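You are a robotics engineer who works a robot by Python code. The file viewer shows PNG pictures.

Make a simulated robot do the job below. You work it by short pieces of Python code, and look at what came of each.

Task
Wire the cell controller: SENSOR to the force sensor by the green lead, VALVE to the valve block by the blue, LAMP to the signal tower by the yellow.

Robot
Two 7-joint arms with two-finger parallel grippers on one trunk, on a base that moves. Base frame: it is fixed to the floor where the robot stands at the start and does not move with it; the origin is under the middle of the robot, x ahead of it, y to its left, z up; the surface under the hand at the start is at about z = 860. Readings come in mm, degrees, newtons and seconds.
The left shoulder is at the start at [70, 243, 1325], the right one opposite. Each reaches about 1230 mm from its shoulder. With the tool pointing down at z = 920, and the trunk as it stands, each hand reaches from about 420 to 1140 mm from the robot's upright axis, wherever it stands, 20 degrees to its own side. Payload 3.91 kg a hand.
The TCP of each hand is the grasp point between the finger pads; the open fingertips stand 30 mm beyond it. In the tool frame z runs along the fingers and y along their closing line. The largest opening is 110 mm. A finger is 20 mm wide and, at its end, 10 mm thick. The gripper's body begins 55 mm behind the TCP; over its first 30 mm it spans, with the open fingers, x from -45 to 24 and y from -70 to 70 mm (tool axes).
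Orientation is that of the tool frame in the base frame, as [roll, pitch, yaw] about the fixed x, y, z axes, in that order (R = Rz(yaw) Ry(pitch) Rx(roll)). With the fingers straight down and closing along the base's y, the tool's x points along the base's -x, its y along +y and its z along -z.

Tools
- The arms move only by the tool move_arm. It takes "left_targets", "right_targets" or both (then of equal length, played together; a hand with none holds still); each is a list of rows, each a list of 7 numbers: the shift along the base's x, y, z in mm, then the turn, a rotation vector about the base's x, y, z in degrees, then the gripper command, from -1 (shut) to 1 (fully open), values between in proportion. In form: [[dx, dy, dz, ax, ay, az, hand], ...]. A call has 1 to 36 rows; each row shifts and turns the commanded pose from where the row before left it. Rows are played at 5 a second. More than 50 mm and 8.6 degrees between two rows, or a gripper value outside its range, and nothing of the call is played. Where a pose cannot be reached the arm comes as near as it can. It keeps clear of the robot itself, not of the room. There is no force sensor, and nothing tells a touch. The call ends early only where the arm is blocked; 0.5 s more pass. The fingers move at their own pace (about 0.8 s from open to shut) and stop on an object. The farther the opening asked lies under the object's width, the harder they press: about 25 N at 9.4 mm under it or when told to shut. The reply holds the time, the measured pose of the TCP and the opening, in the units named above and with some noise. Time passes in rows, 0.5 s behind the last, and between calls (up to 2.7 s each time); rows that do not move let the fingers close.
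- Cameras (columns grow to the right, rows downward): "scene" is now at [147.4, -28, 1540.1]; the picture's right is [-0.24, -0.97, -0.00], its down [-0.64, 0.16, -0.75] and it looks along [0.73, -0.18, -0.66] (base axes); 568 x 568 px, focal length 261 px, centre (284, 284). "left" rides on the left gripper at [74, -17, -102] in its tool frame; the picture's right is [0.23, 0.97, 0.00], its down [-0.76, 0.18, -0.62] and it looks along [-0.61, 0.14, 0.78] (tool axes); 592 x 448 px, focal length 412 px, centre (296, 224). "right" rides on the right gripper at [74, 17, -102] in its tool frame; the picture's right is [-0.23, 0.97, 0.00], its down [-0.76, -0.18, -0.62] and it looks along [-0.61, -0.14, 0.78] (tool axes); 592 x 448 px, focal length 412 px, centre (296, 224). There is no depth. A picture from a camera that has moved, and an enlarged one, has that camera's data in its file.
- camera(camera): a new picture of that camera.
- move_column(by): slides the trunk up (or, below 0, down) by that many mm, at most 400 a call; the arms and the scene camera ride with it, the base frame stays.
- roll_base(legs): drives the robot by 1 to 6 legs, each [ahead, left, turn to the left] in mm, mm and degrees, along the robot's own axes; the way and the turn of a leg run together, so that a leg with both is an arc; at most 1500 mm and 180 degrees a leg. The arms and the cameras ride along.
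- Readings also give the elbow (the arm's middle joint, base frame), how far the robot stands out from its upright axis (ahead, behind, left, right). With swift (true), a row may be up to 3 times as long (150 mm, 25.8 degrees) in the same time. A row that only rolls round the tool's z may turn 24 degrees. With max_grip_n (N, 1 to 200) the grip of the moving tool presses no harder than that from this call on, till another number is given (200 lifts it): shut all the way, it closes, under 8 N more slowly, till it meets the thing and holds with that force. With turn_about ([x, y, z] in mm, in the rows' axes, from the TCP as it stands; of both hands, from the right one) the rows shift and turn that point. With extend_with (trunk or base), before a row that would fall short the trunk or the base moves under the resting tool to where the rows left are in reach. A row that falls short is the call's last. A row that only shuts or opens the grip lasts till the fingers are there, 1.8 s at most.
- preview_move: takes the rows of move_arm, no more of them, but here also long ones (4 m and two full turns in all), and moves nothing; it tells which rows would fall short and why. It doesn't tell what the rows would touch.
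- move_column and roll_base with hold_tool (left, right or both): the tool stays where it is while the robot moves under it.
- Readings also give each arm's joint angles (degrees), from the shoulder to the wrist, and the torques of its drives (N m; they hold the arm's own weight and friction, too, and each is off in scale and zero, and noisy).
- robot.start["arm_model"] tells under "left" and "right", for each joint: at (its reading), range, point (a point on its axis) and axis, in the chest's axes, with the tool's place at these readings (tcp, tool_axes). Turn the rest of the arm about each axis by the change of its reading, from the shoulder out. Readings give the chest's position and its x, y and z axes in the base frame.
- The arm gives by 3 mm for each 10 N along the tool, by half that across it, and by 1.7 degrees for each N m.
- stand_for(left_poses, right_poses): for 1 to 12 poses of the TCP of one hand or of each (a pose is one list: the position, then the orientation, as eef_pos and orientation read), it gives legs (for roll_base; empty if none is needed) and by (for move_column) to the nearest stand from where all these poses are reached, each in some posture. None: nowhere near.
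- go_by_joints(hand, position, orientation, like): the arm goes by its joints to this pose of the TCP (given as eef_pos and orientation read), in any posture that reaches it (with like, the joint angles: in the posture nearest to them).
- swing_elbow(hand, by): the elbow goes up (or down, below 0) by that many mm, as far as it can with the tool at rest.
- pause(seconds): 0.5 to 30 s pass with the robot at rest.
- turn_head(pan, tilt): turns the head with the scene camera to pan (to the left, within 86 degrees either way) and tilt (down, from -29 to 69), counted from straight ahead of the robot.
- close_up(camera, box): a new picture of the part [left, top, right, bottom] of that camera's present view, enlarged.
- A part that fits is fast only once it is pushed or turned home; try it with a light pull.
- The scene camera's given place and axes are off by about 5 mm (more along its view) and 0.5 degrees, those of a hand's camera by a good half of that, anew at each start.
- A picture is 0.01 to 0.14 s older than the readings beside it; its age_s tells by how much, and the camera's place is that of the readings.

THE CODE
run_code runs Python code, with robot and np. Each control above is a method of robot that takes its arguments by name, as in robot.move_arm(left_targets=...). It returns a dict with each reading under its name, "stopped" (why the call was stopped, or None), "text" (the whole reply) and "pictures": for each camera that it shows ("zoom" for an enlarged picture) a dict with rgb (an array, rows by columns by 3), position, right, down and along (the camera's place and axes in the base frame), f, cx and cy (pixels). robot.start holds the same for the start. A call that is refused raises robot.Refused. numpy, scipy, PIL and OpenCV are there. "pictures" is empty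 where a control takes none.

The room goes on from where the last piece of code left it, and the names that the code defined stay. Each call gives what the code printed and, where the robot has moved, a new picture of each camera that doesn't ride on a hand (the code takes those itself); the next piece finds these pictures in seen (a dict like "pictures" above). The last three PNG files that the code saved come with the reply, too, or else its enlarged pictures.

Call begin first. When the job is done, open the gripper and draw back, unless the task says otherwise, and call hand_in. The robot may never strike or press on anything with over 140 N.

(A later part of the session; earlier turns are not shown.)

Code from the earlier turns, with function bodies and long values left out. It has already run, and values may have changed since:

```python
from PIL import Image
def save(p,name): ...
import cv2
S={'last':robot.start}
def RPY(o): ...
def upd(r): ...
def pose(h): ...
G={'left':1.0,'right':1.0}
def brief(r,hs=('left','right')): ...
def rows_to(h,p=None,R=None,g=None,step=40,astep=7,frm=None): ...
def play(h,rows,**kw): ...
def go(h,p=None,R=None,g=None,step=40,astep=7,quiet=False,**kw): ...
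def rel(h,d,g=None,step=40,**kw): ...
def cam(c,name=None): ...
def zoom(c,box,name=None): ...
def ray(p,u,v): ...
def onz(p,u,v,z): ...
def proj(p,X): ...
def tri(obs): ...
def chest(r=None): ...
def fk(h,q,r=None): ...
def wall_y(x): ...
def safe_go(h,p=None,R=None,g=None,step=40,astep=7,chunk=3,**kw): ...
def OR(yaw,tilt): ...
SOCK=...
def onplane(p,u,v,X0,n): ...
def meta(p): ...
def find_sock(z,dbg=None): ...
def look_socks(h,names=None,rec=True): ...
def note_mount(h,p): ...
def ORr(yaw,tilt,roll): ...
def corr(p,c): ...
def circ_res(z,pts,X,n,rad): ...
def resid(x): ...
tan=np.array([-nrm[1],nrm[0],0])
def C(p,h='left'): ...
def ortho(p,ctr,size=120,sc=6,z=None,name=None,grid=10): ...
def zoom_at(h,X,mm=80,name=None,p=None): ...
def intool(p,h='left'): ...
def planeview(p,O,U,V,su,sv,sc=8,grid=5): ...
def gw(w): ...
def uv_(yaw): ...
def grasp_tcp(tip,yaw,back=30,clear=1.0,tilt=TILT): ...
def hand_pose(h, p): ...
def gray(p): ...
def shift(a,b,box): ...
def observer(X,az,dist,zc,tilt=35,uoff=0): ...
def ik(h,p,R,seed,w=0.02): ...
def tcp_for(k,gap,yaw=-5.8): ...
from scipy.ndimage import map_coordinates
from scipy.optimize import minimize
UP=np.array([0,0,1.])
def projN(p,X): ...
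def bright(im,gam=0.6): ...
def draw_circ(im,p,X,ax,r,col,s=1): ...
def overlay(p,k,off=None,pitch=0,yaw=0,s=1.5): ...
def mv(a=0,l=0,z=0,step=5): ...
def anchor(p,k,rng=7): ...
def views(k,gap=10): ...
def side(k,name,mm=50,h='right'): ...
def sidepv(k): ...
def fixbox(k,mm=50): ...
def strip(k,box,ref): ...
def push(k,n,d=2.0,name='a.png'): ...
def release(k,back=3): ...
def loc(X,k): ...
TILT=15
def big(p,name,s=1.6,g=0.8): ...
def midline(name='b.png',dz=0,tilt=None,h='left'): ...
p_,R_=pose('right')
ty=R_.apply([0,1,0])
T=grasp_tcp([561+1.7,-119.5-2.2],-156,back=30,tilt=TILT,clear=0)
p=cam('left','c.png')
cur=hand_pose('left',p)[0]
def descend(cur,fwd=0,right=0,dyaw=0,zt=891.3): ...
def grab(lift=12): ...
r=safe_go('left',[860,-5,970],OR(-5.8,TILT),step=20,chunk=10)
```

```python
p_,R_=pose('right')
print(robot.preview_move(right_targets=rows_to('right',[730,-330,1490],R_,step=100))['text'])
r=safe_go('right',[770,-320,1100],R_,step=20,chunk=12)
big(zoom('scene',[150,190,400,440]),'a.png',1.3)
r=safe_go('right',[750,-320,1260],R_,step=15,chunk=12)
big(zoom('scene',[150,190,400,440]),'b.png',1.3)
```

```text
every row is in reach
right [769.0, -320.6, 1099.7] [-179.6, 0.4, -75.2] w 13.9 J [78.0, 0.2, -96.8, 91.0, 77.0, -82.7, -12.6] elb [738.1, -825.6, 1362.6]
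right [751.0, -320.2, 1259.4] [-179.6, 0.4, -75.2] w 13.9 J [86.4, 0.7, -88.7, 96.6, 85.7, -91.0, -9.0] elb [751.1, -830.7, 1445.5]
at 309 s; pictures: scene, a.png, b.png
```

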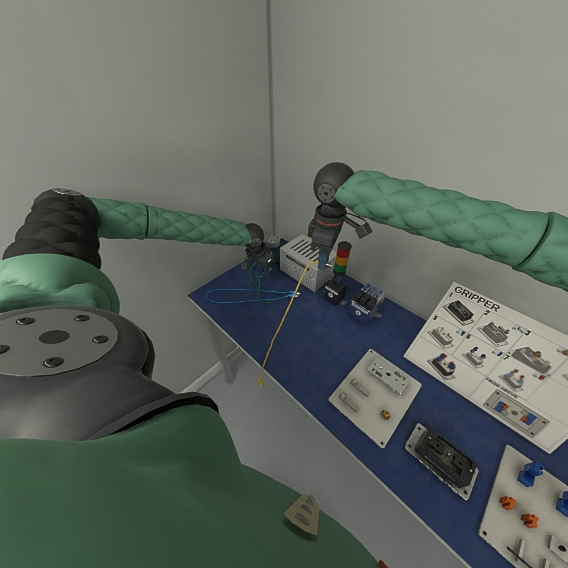

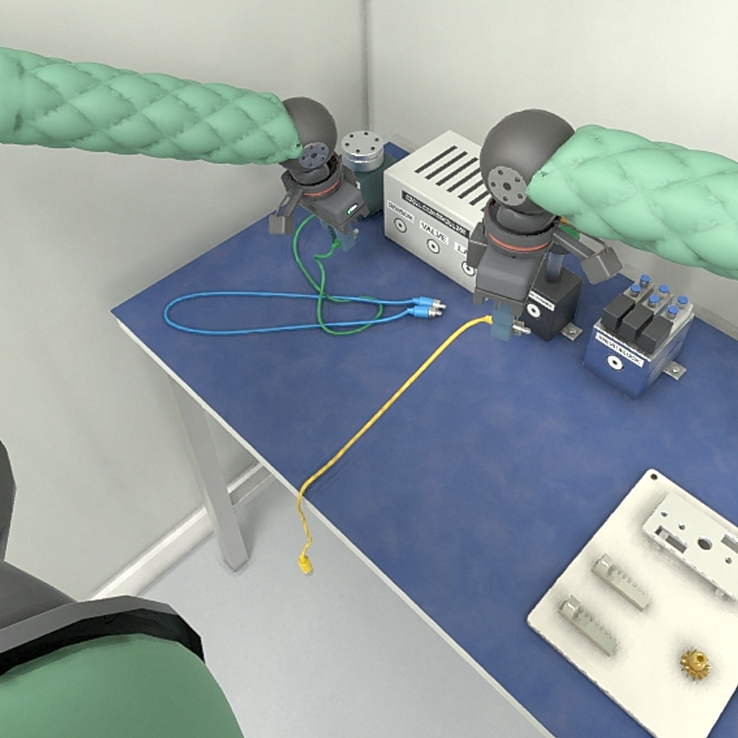

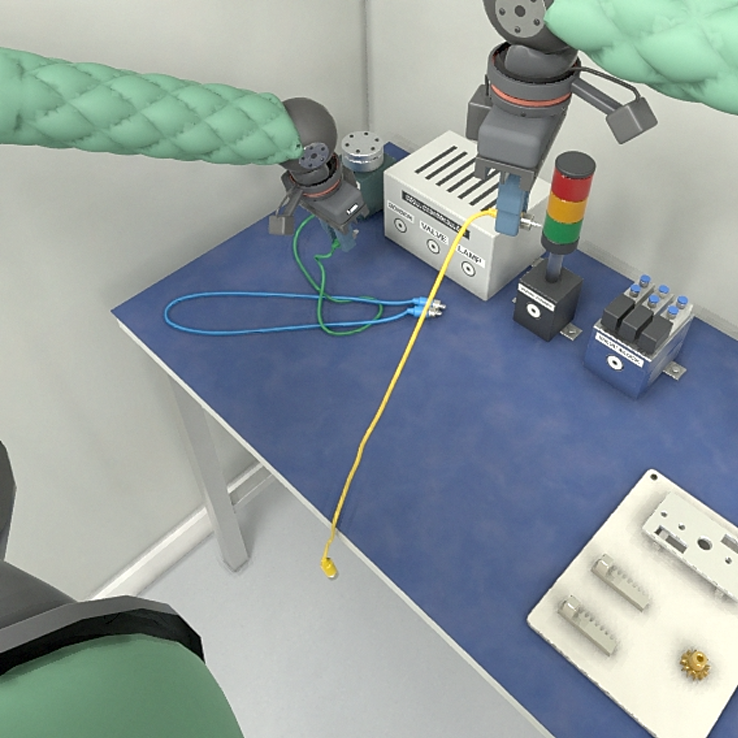

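```python
r=safe_go('right',[630,-300,1380],R_,step=15,chunk=12)
big(zoom('scene',[130,130,440,440]),'a.png',1.3)
r=safe_go('right',[620,-300,1500],R_,step=12,chunk=12); upd(robot.pause(seconds=2))
big(zoom('scene',[130,100,470,440]),'b.png',1.3)
```

```text
right [630.0, -298.6, 1379.9] [-179.5, 0.2, -75.2] w 13.9 J [92.5, -3.8, -81.3, 105.5, 93.7, -97.0, 4.7] elb [748.3, -788.8, 1506.9]
right [618.0, -299.0, 1500.3] [-179.6, 0.4, -75.1] w 13.9 J [102.5, -4.2, -75.9, 102.4, 104.2, -99.3, 4.4] elb [733.1, -783.7, 1600.5]
at 318 s; pictures: scene, a.png, b.png
```

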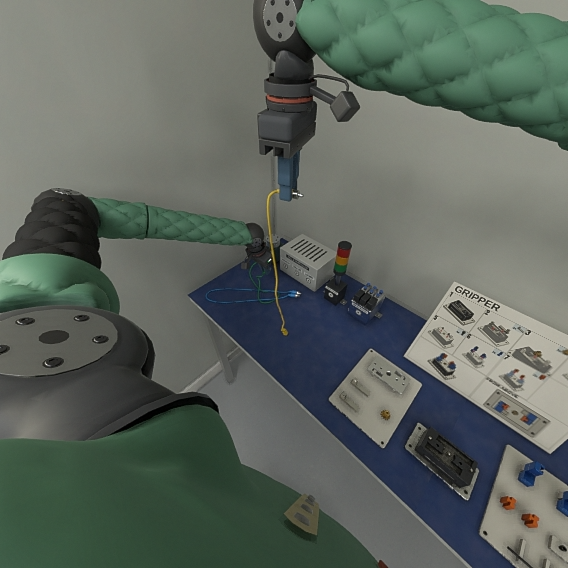

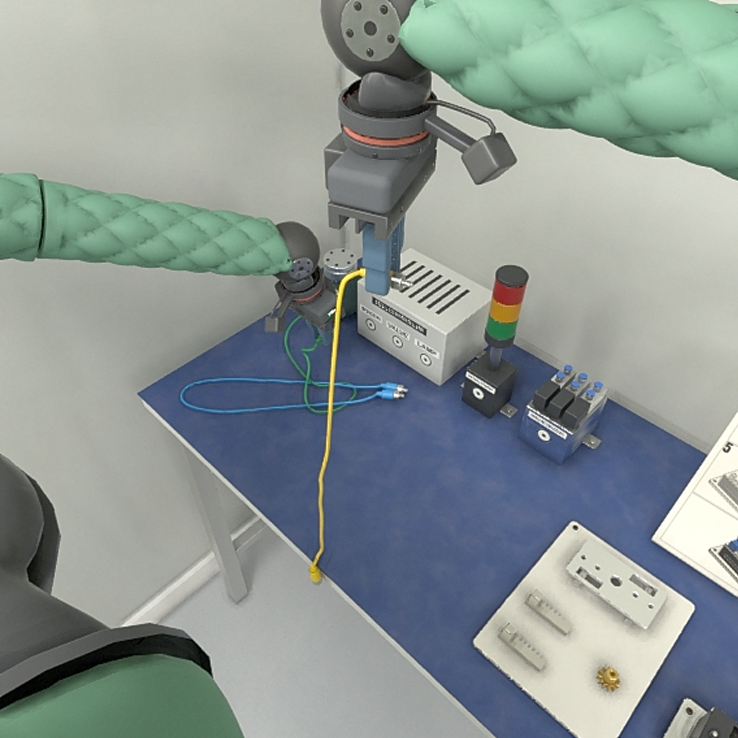

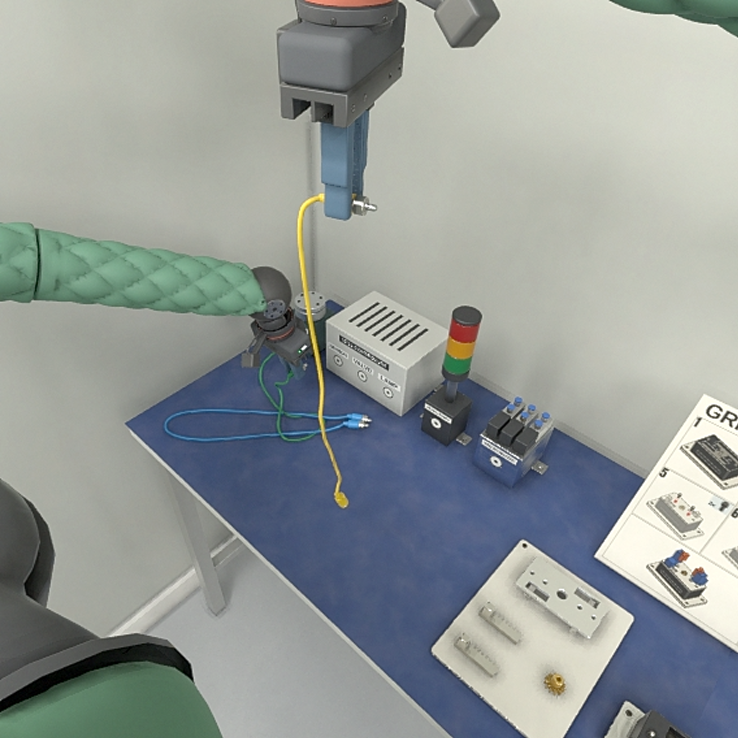

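```python
def curve(s):
    P0=np.array([680.,-135]); h0=-96; L1=260; Rr=50; A=165
    u=uv_(h0)[:2]
    if s<=L1: return P0+s*u,h0
    c=P0+L1*u+Rr*uv_(h0+90)[:2]; La=np.radians(A)*Rr
    th=h0+np.degrees(min(s-L1,La)/Rr); P=c+Rr*uv_(th-90)[:2]
    return P+max(0,s-L1-La)*uv_(th)[:2],th
Lc=535
def laypose(s):
    P,th=curve(min(Lc,s+55)); return np.r_[P+22*uv_(th)[:2],892+max(4,Lc-s-30)],OR(th+180,0)
ps=[laypose(s) for s in np.arange(-48,Lc-25,12)]
print(ps[0][0],ps[-1][0])
r=safe_go('right',ps[0][0]+[0,20,45],ps[0][1],step=10,astep=3,chunk=30); upd(robot.pause(seconds=6))
big(zoom('scene',[130,100,470,440]),'a.png',1.3)
rows=[];prev=pose('right')
for q in ps: rows+=rows_to('right',*q,frm=prev,step=20,astep=8); prev=q
print(len(rows),robot.preview_move(right_targets=[[float(a) for a in np.r_[np.sum(np.array(rows[i:i+3])[:,:6],0),G['right']]] for i in range(0,len(rows),3)])['text'])
```

```text
[ 676.97 -163.84 1445.  ] [ 804.06 -273.87  896.  ]
right [677.4, -143.8, 1491.0] [-179.7, 0.1, -96.0] w 13.9 J [104.5, -18.9, -79.8, 76.8, 101.5, -97.8, 13.7] elb [695.8, -651.4, 1613.3]
61 every row is in reach
at 331 s; pictures: scene, a.png
```

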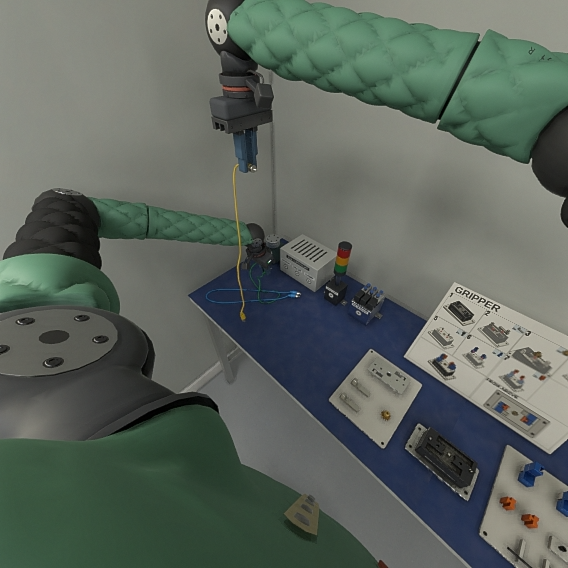

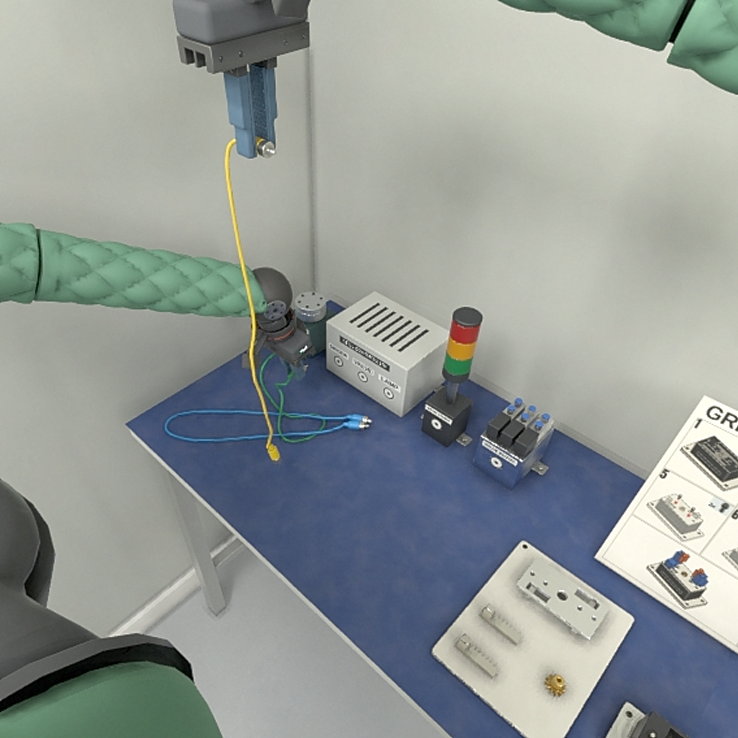

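```python
r=play('right',rows[:22]); brief(r,('right',))
big(zoom('scene',[185,200,395,410]),'a.png',1.3)
```

```text
right [651.8, -391.9, 1217.1] [179.8, -0.2, -95.9] w 13.9 J [89.3, 6.2, -96.8, 113.3, 86.3, -83.9, 23.3] elb [754.3, -882.6, 1468.9]
at 339 s; pictures: scene, a.png
```

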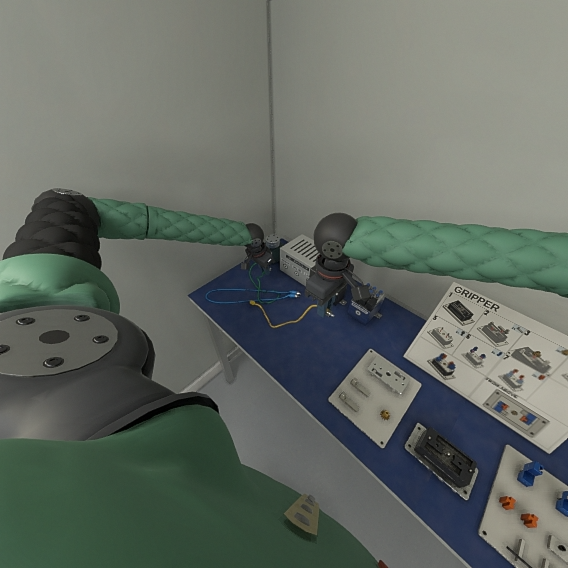

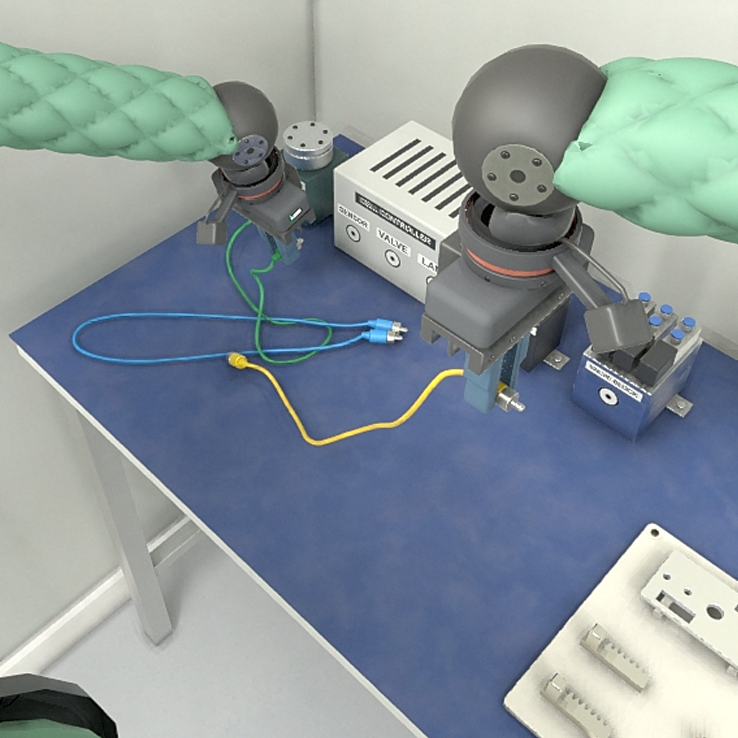

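```python
r=safe_go('right',[660,-500,1210],None,step=12,chunk=30); upd(robot.pause(seconds=1.5))
zs=C(zoom('scene',[215,260,375,420]),'scene'); big(zs,'a.png',1.5)
ortho(zs,[760,-180],size=500,sc=1.8,z=864,name='b.png',grid=50);
```

```text
right [661.8, -498.6, 1210.2] [179.8, -0.2, -95.9] w 13.9 J [89.4, 18.1, -98.1, 122.1, 84.8, -83.4, 20.4] elb [736.9, -992.0, 1467.0]
at 345 s; pictures: scene, a.png, b.png
```

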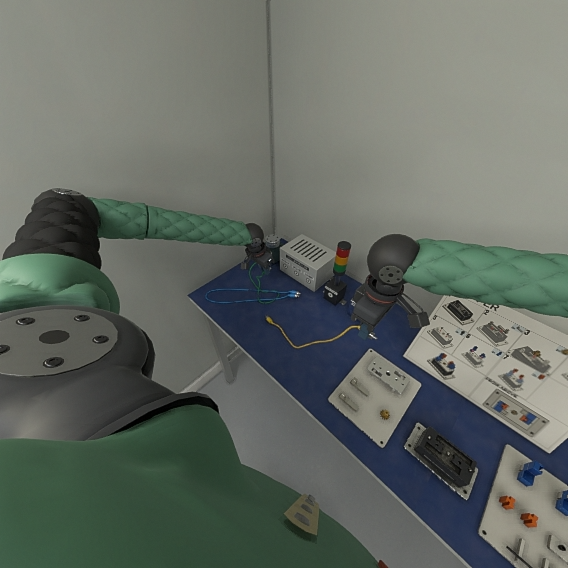

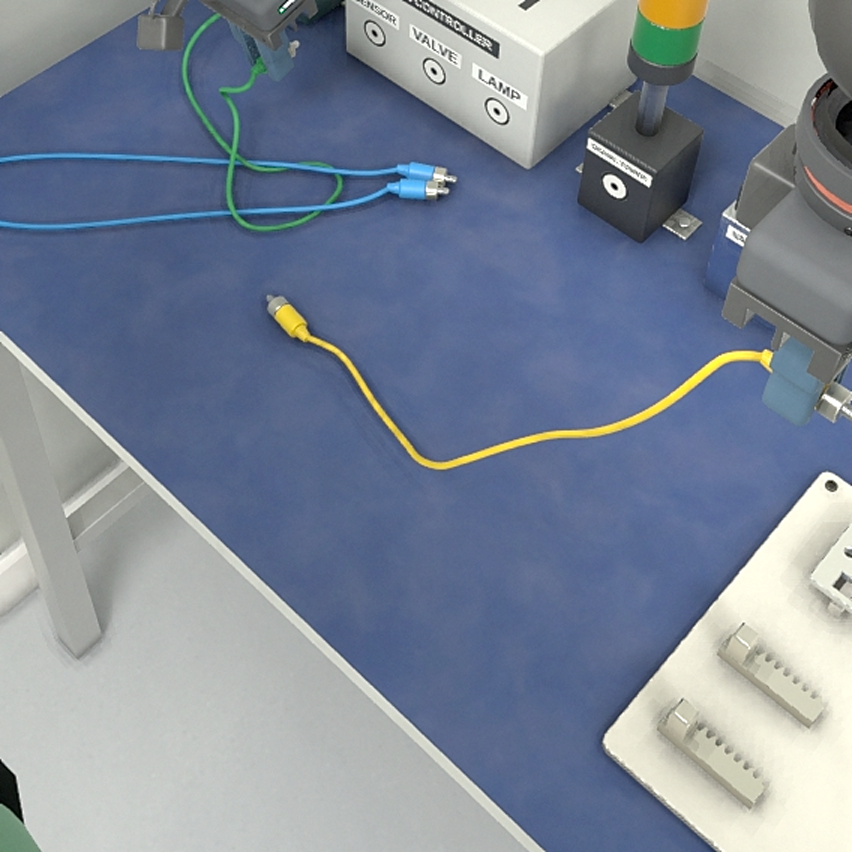

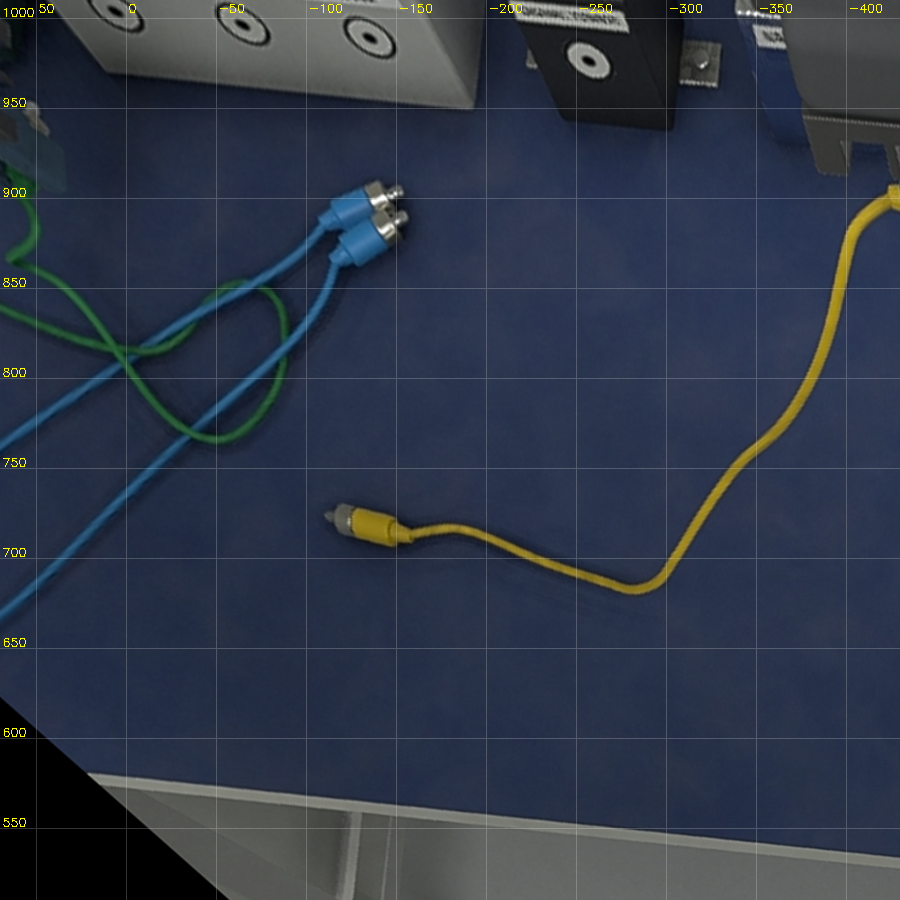

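```python
r=safe_go('right',[680,-500,1090],OR(125,0),step=12,astep=4,chunk=30)
r=safe_go('right',[745,-450,990],OR(185,0),step=12,astep=5,chunk=30)
big(zoom('scene',[215,260,375,420]),'a.png',1.3)
r=safe_go('right',[770,-330,915],OR(235,0),step=12,astep=5,chunk=30)
big(zoom('scene',[215,260,375,420]),'b.png',1.3)
cam('right','c.png');
```

```text
right [679.0, -499.4, 1090.5] [179.6, -0.2, -55.2] w 13.9 J [84.5, 16.7, -107.3, 116.6, 76.2, -75.9, -22.3] elb [733.7, -980.0, 1416.0]
right [746.7, -450.1, 990.6] [-179.8, 0.4, 5.2] w 13.9 J [82.4, 9.4, -114.0, 100.5, 76.9, -66.4, -89.7] elb [744.3, -913.5, 1392.2]
right [768.3, -330.6, 914.4] [180.0, -0.3, 54.8] w 13.9 J [77.5, -4.9, -117.0, 81.1, 79.7, -62.3, -143.1] elb [731.0, -780.2, 1345.5]
at 354 s; pictures: scene, a.png, b.png, c.png
```

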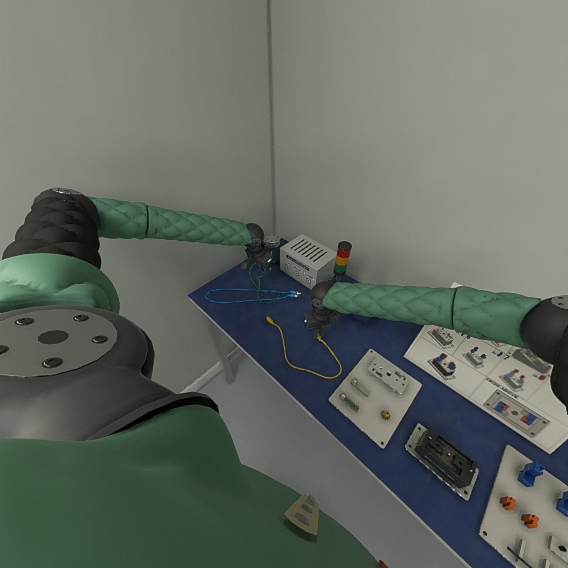

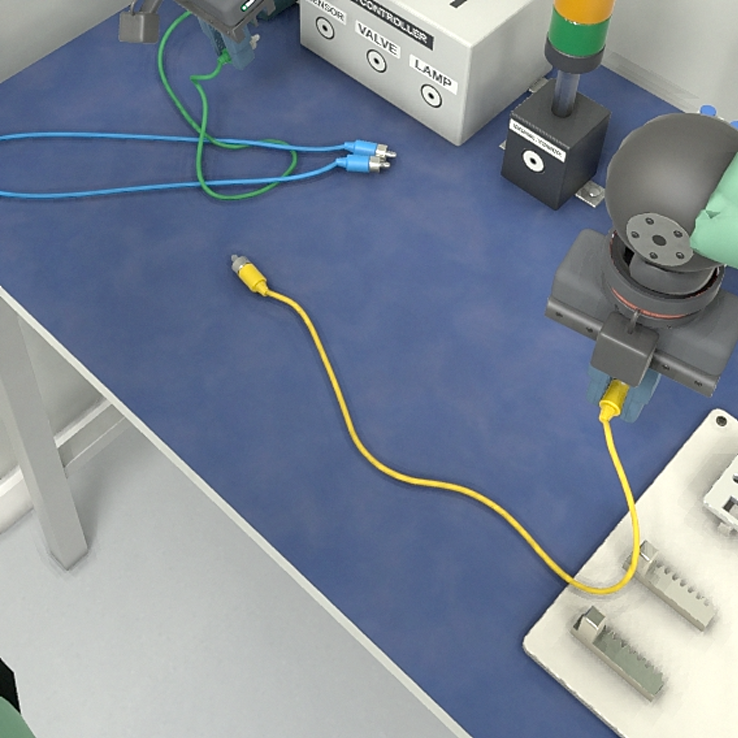

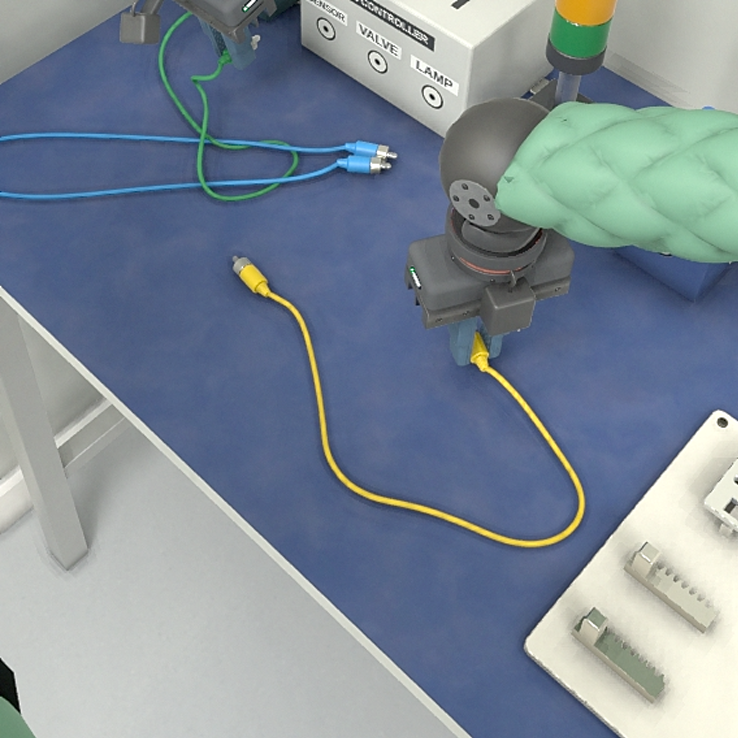

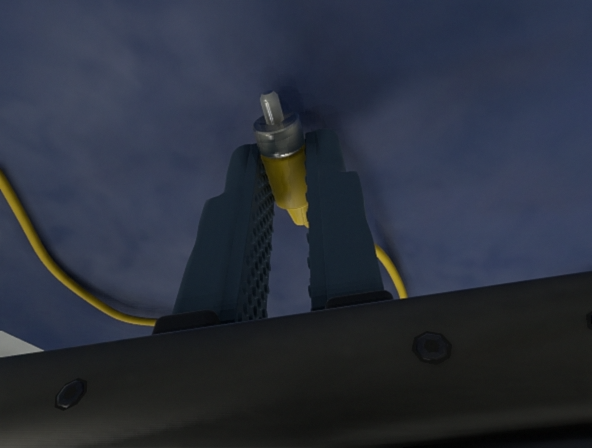

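```python
r=safe_go('right',[770,-310,897],OR(240,0),step=8,astep=5,chunk=30)
rel('right',[0,0,891.8-pose('right')[0][2]],step=2)
play('right',[[0,0,0,0,0,0,gw(18)]]*2); robot.pause(seconds=2); A=cam('right')['rgb']
play('right',[[0,0,0,0,0,0,gw(40)]]*2); robot.pause(seconds=2); B=cam('right')['rgb']
Image.fromarray(np.hstack([bright(A),bright(B)])).save('a.png')
rel('right',[0,0,120],step=15); upd(robot.pause(seconds=1))
big(zoom('scene',[215,260,415,460]),'b.png',1.5)
```

```text
right [768.7, -310.1, 897.1] [-179.8, 0.2, 60.0] w 13.9 J [75.6, -7.4, -117.2, 76.7, 80.4, -62.3, -150.1] elb [722.8, -760.2, 1330.3]
right [770.8, -311.2, 890.3] [-179.7, 0.2, 60.0] w 13.9 J [75.2, -7.6, -117.3, 76.0, 80.3, -62.2, -150.3] elb [720.4, -754.5, 1326.5]
right [770.7, -309.4, 1011.1] [-179.7, 0.2, 60.0] w 40.0 J [83.3, -5.1, -112.3, 84.9, 84.7, -67.6, -147.7] elb [740.1, -779.0, 1402.7]
at 364 s; pictures: scene, a.png, b.png
```

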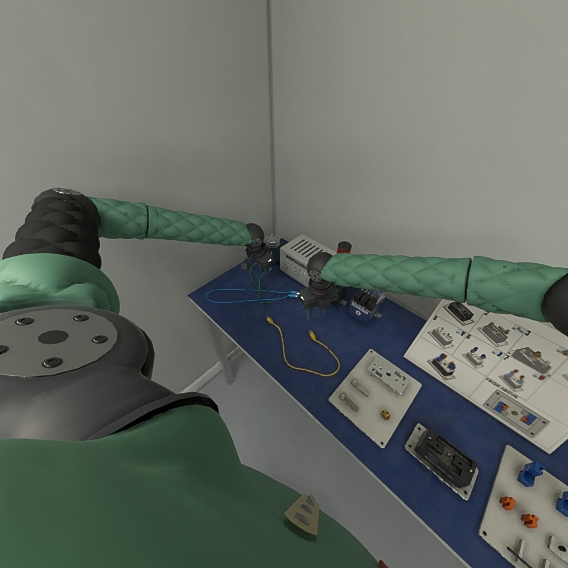

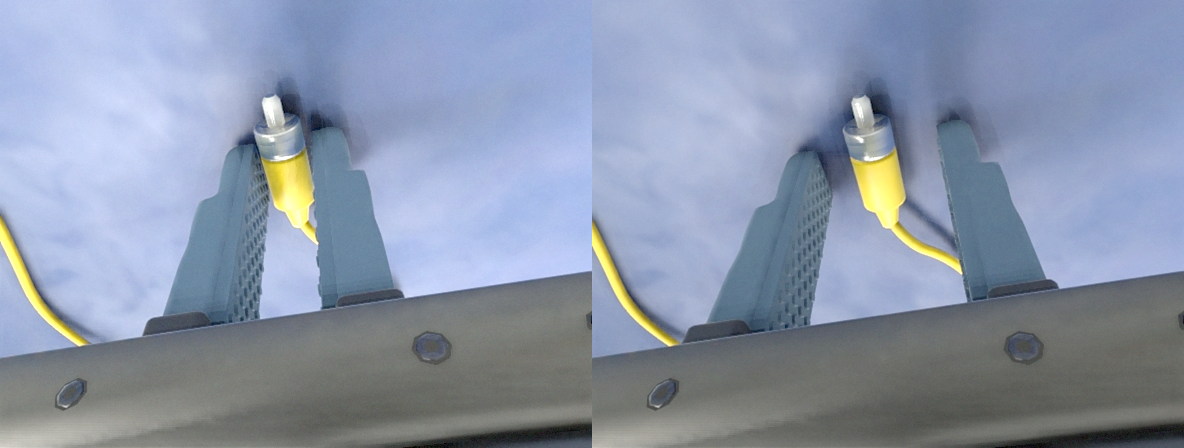

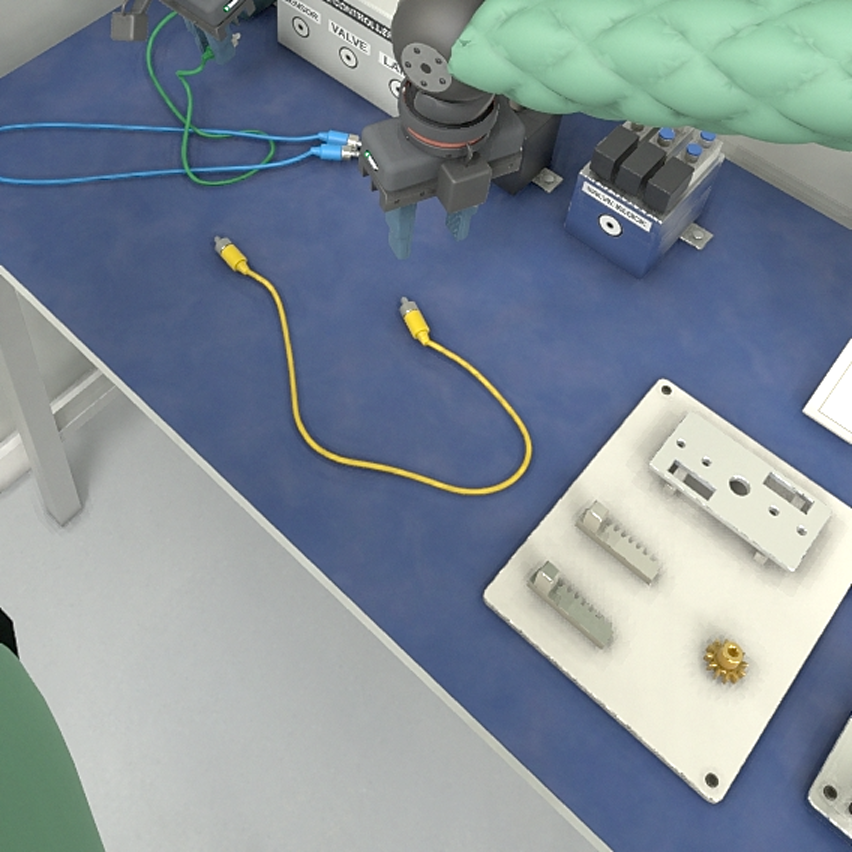

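```python
r=safe_go('right',[750,-350,1080],OR(150,0),chunk=30,g=1)
r=safe_go('right',[760,-340,1080],OR(63,42),chunk=30)
T,R,yaw,uv=observer(SOCK['SENSOR'],-124,400,1030,42); print(T,yaw)
r=safe_go('right',T,R,chunk=30)
TIPF,TIPD=35.5,23.5
r=safe_go('left',tcp_for('SENSOR',22),OR(-5.8,14.6),step=15); upd(robot.pause(seconds=0.5))
big(cam('right'),'a.png',1.5,0.7)
side('SENSOR','b.png');
```

```text
right [748.3, -349.3, 1077.4] [179.5, 0.1, -30.0] w 110.3 J [86.7, 0.6, -108.5, 95.1, 84.6, -71.9, -54.0] elb [752.0, -831.1, 1433.2]
right [761.1, -339.7, 1080.6] [-179.7, 41.6, -117.0] w 110.3 J [64.3, 14.4, -91.7, 107.7, 38.5, -55.1, 38.8] elb [691.6, -957.5, 1246.7]
[ 825.77 -248.63 1003.3 ] 63.0
right [825.2, -248.6, 1003.6] [179.7, 42.1, -117.3] w 110.3 J [62.0, 3.9, -93.4, 87.5, 40.6, -45.9, 32.7] elb [691.8, -860.5, 1220.9]
left [922.6, -14.1, 928.9] [-179.9, 14.7, 174.3] w 13.3 J [59.7, 65.8, -87.5, 83.7, 74.6, -49.1, 17.1] elb [435.0, 99.5, 1351.6]
[921.5, -15.0, 928.6] [-179.9, 14.7, 174.3] [39.36, 13.57, 16.81, -0.82, 0.1, 0.25, 0.17] 13.3
at 375 s; pictures: scene, a.png, b.png
```

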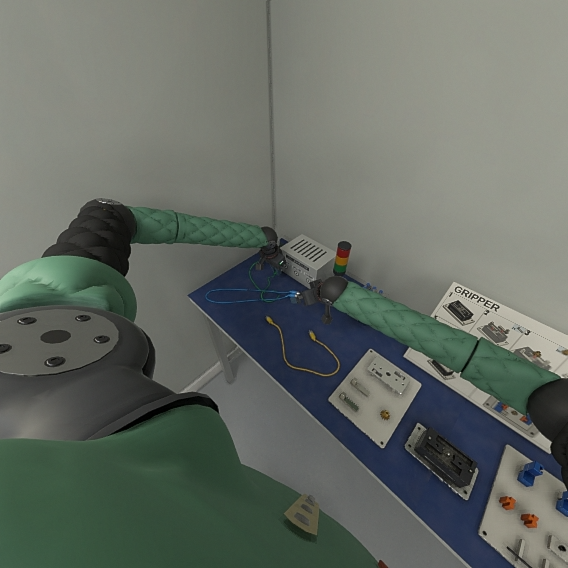

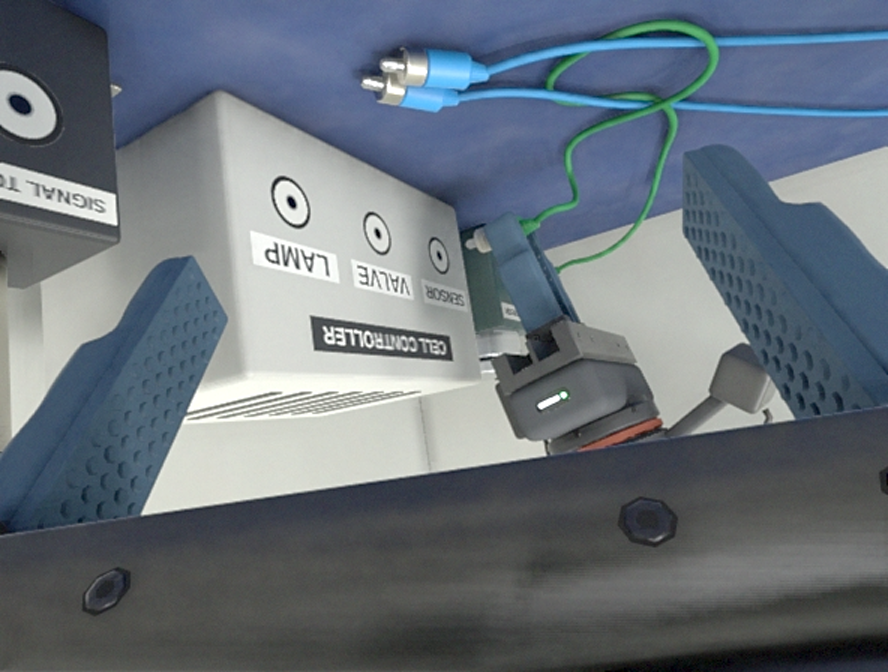

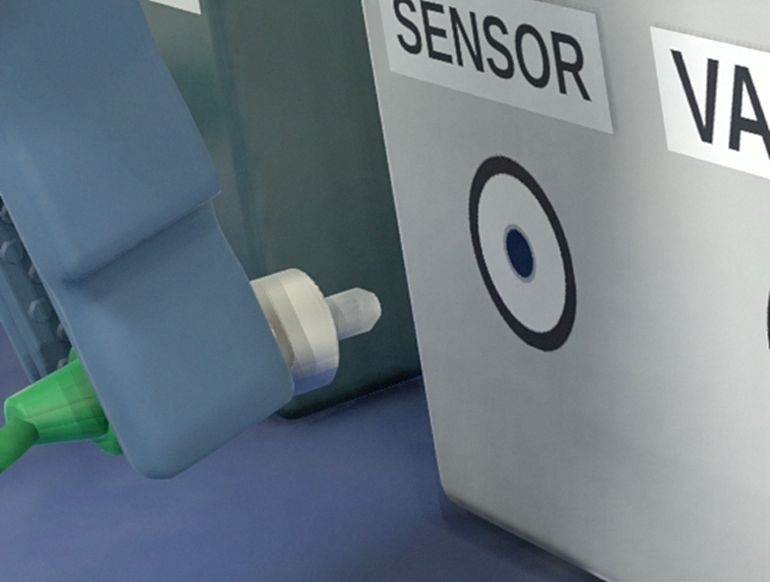

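```python
def anchor(p,k,rng=7):
    g=cv2.GaussianBlur(np.asarray(p['rgb']).astype(np.float32).min(axis=2),(0,0),1.0); g=np.log(g+8)
    th=np.linspace(0,2*np.pi,120,endpoint=False); E=np.outer(np.cos(th),tan)+np.outer(np.sin(th),UP)
    los=SOCK[k]-p['position']; los/=np.linalg.norm(los); e1=np.cross(UP,los); e1/=np.linalg.norm(e1); e2=np.cross(los,e1)
    def sc(d,e):
        X=SOCK[k]+d[0]*e1+d[1]*e2+(d[2]*los*10 if len(d)>2 else 0)
        s=[map_coordinates(g,(projN(p,X+E*r)-.5)[:,::-1].T,order=1,mode='nearest') for r in (10.45-e,10.45+e)]
        return np.clip(s[0]-s[1],0,1.5).sum()
    gr=np.arange(-rng,rng+.1,.4); b=max(((sc((a,c),0.8),a,c) for a in gr for c in gr))
    s=minimize(lambda d:-sc(d,0.3)+0.3*d[2]**2,[b[1],b[2],0],method='Nelder-Mead',options=dict(xatol=.01,fatol=.01,initial_simplex=np.array([b[1],b[2],0])+np.r_[np.zeros((1,3)),np.eye(3)*.3]))
    q=dict(p); q['position']=p['position']-s.x[0]*e1-s.x[1]*e2-s.x[2]*10*los
    print('anchor',k,s.x,round(-s.fun,1)); return q
mv(16,0,0)
a,b=views('SENSOR',6)
```

```text
left [937.9, -16.9, 928.3] [-179.9, 14.7, 174.2] w 13.3 J [59.9, 64.2, -87.0, 81.4, 75.2, -49.6, 16.0] elb [444.4, 95.6, 1346.6]
anchor SENSOR [-4.82 -0.51 -1.46] 106.9
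anchor SENSOR [ 0.59 -0.48  0.06] 62.8
at 377 s; pictures: scene, a.png, b.png, c.png
```

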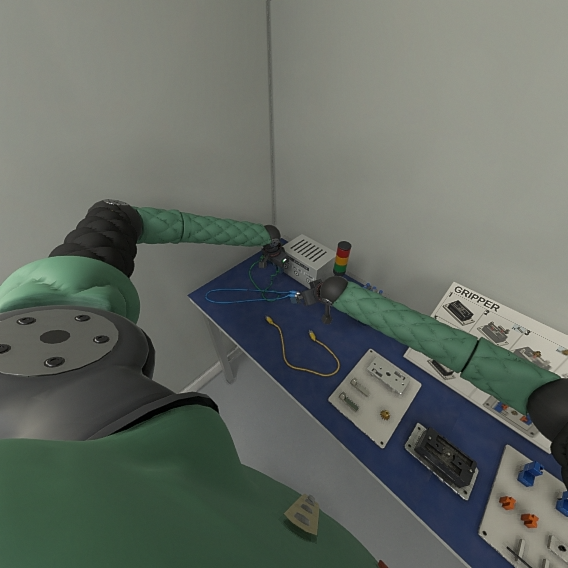

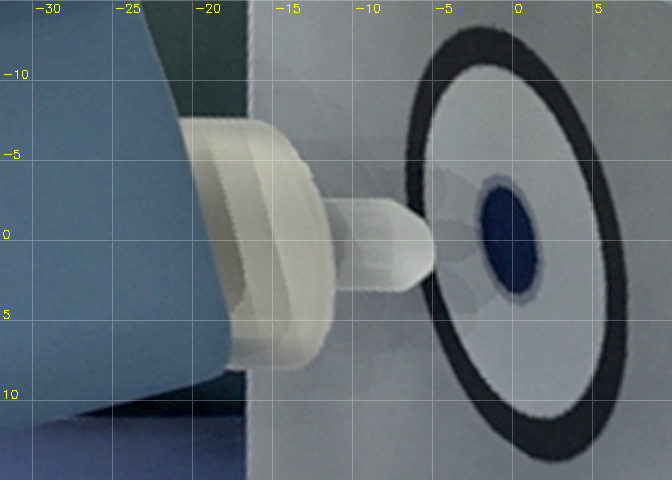

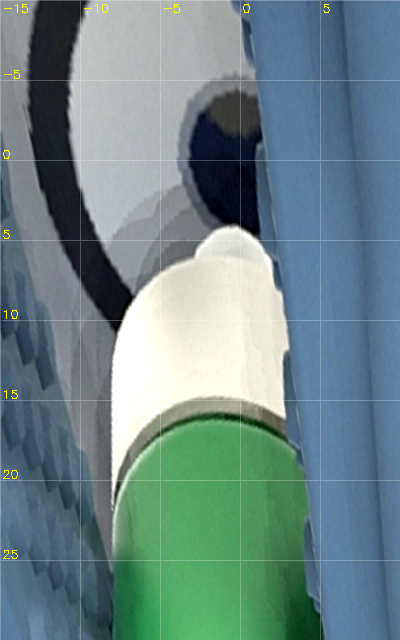

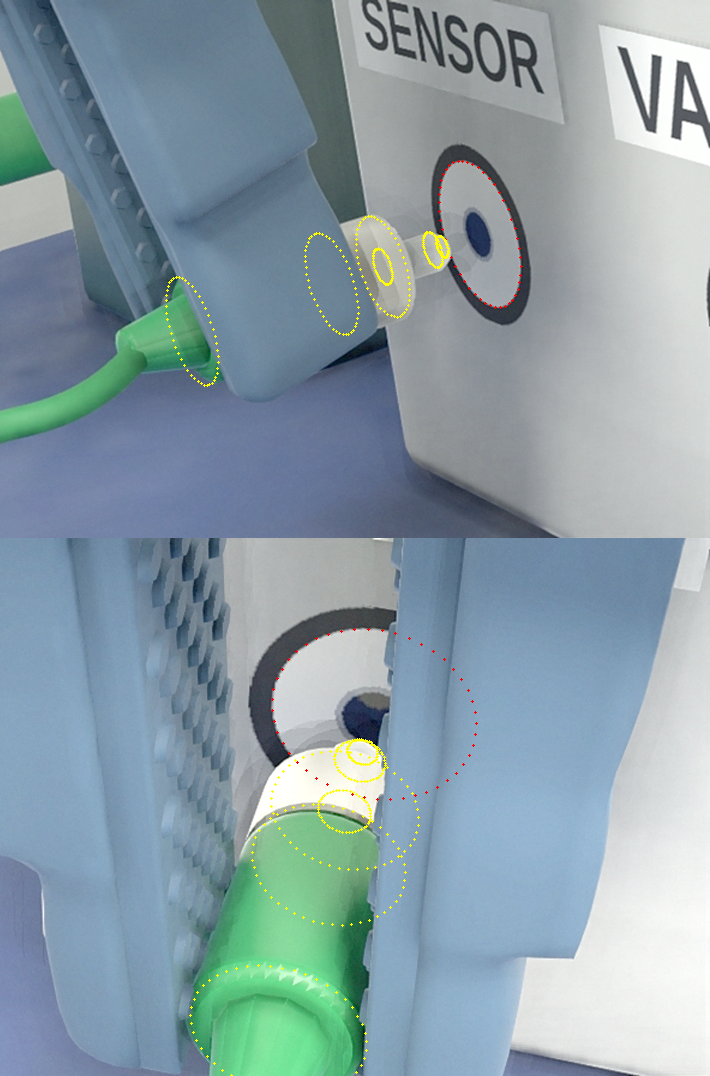

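```python
mv(4.5,-0.4,0.5,step=2)
push('SENSOR',4,d=2.0)
z=zoom_at('right',SOCK['SENSOR']+[-20,0,60],150); Image.fromarray(cv2.resize(bright(z['rgb'],0.8),None,fx=1.5,fy=1.5,interpolation=cv2.INTER_CUBIC)[::-1,::-1]).save('b.png')
```

```text
left [941.8, -17.8, 930.2] [-179.9, 14.7, 174.2] w 13.3 J [60.0, 63.8, -86.9, 80.9, 75.3, -49.8, 15.8] elb [450.3, 94.4, 1345.4]
anchor SENSOR [-4.86 -0.51 -1.49] 102.9
0 [942.9, -16.9, 929.2] [-179.9, 14.7, 174.3] [40.0, 13.41, 16.68, 0.87, 0.04, 0.21, -0.05] 13.3
1 [944.3, -17.4, 928.6] [-179.8, 14.6, 174.2] [42.18, 13.37, 16.32, -1.27, -0.29, 0.54, 0.16] 13.3
2 [945.7, -16.6, 929.1] [-179.9, 14.5, 174.2] [42.66, 13.19, 18.27, -2.43, -0.98, 1.06, 0.28] 13.3
3 [946.7, -18.1, 928.7] [-179.7, 14.4, 174.1] [44.3, 12.22, 18.52, -1.34, -0.95, 1.53, 0.3] 13.3
at 380 s; pictures: scene, a.png, b.png
```

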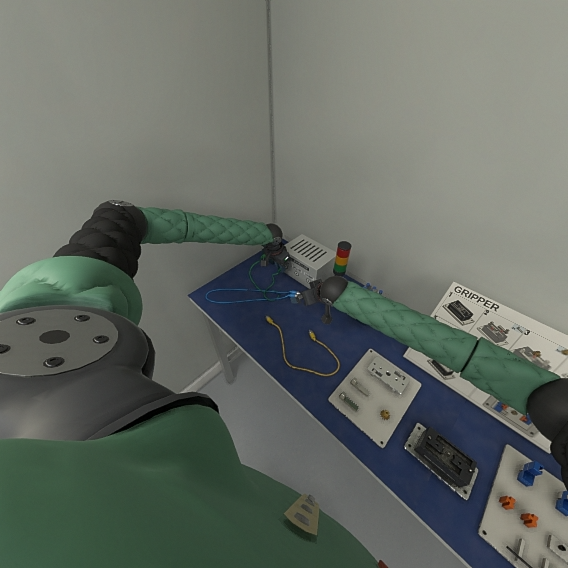

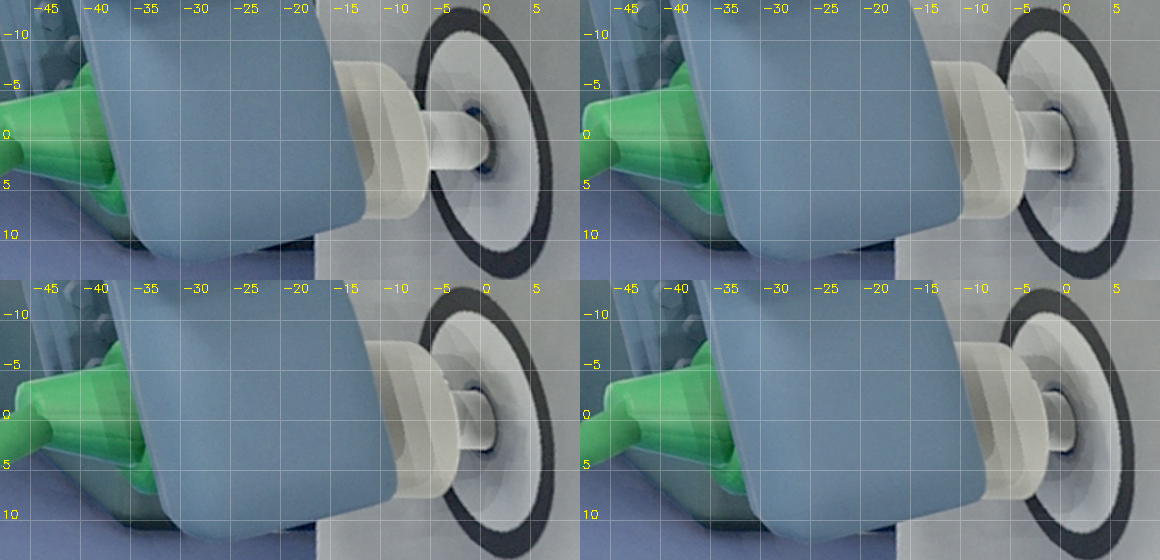

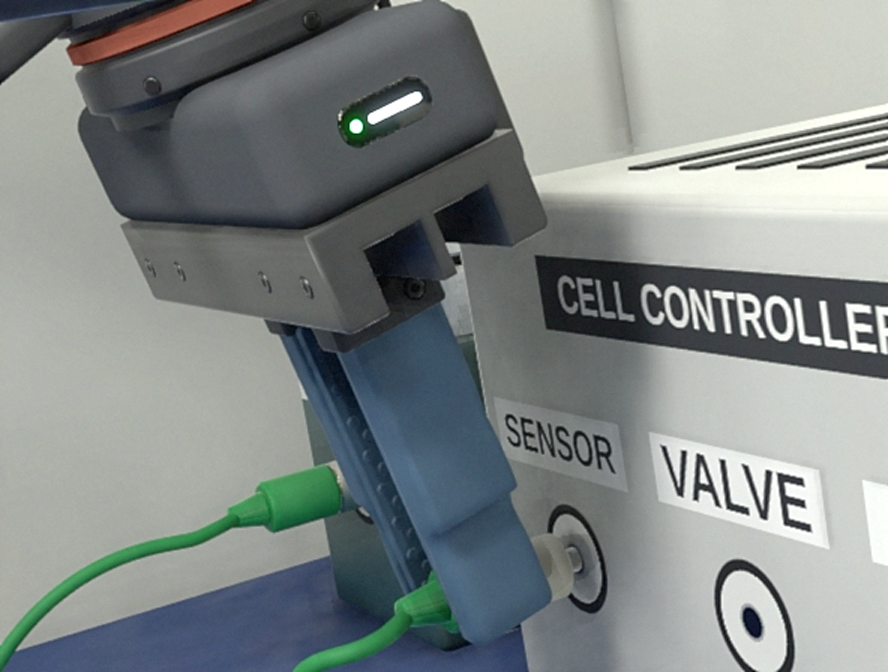

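```python
push('SENSOR',4,d=1.8)
big(zoom_at('scene',SOCK['SENSOR']+[-10,0,70],150),'b.png',1.3)
```

```text
anchor SENSOR [-5.19 -0.45 -1.61] 90.2
0 [948.4, -16.7, 930.4] [-179.6, 14.1, 174.1] [45.97, 13.03, 19.75, -2.06, -1.2, 2.01, 0.19] 13.3
1 [951.4, -17.3, 930.0] [-179.7, 14.3, 174.3] [44.43, 11.63, 19.24, -1.12, -0.54, 1.67, 0.37] 13.3
2 [952.3, -17.7, 929.0] [-179.8, 14.3, 174.3] [46.42, 9.64, 18.42, 0.11, -0.64, 1.88, 0.09] 13.3
3 [952.4, -17.6, 929.1] [-179.8, 14.2, 174.2] [48.89, 10.8, 21.89, -1.94, -0.95, 2.44, 0.18] 13.3
at 383 s; pictures: scene, a.png, b.png
```

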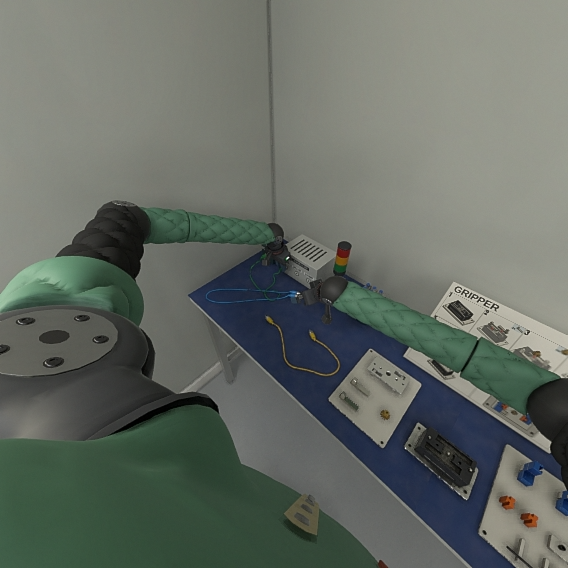

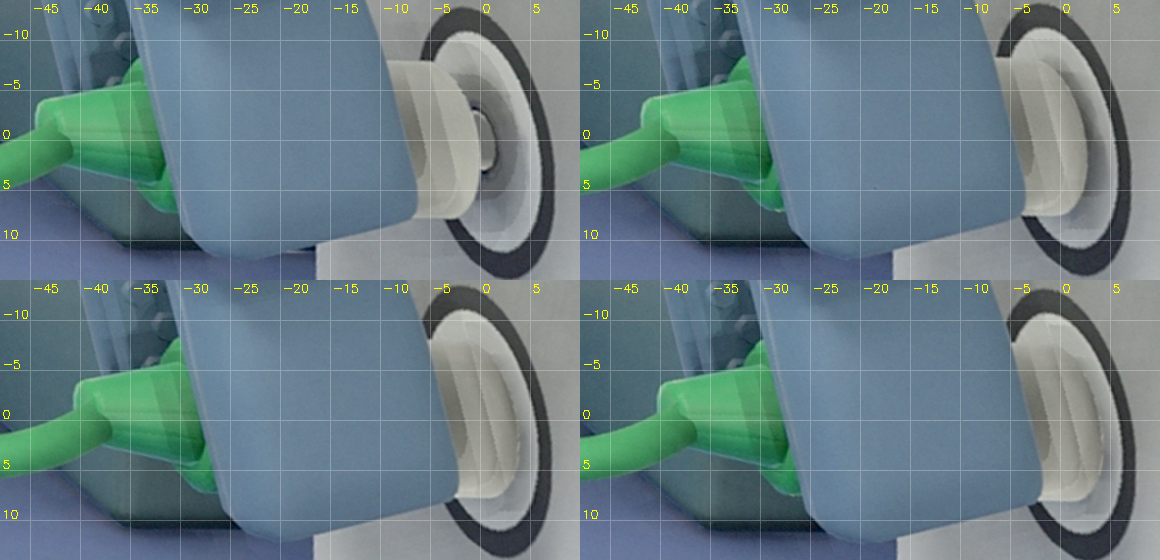

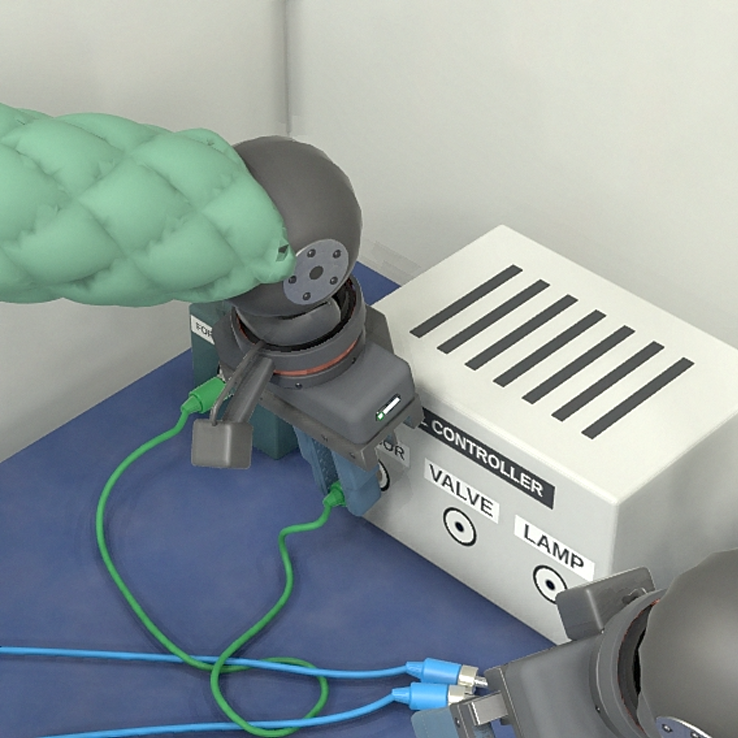

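```python
mv(1.2,0,0); push('SENSOR',4,d=-2.25)
```

```text
left [952.4, -17.6, 929.1] [-179.8, 14.1, 174.2] w 13.3 J [60.3, 62.4, -86.4, 78.7, 76.4, -50.9, 14.3] elb [459.0, 86.6, 1339.8]
anchor SENSOR [-5.17 -0.37 -1.57] 85.5
0 [952.4, -17.6, 929.0] [-179.8, 14.1, 174.2] [46.21, 9.17, 21.02, -0.2, -0.54, 2.74, 0.09] 13.3
1 [952.3, -17.7, 928.9] [-179.9, 14.3, 174.2] [44.43, 10.26, 19.77, -0.1, -0.2, 2.01, 0.16] 13.3
2 [952.2, -17.7, 928.8] [-179.9, 14.5, 174.2] [40.5, 14.15, 16.27, -0.09, -0.01, 0.19, 0.02] 13.3
3 [952.0, -17.7, 928.6] [-179.9, 15.0, 174.2] [38.2, 14.47, 14.59, -0.29, 0.38, -0.57, 0.33] 13.3
at 385 s; pictures: scene, a.png
```

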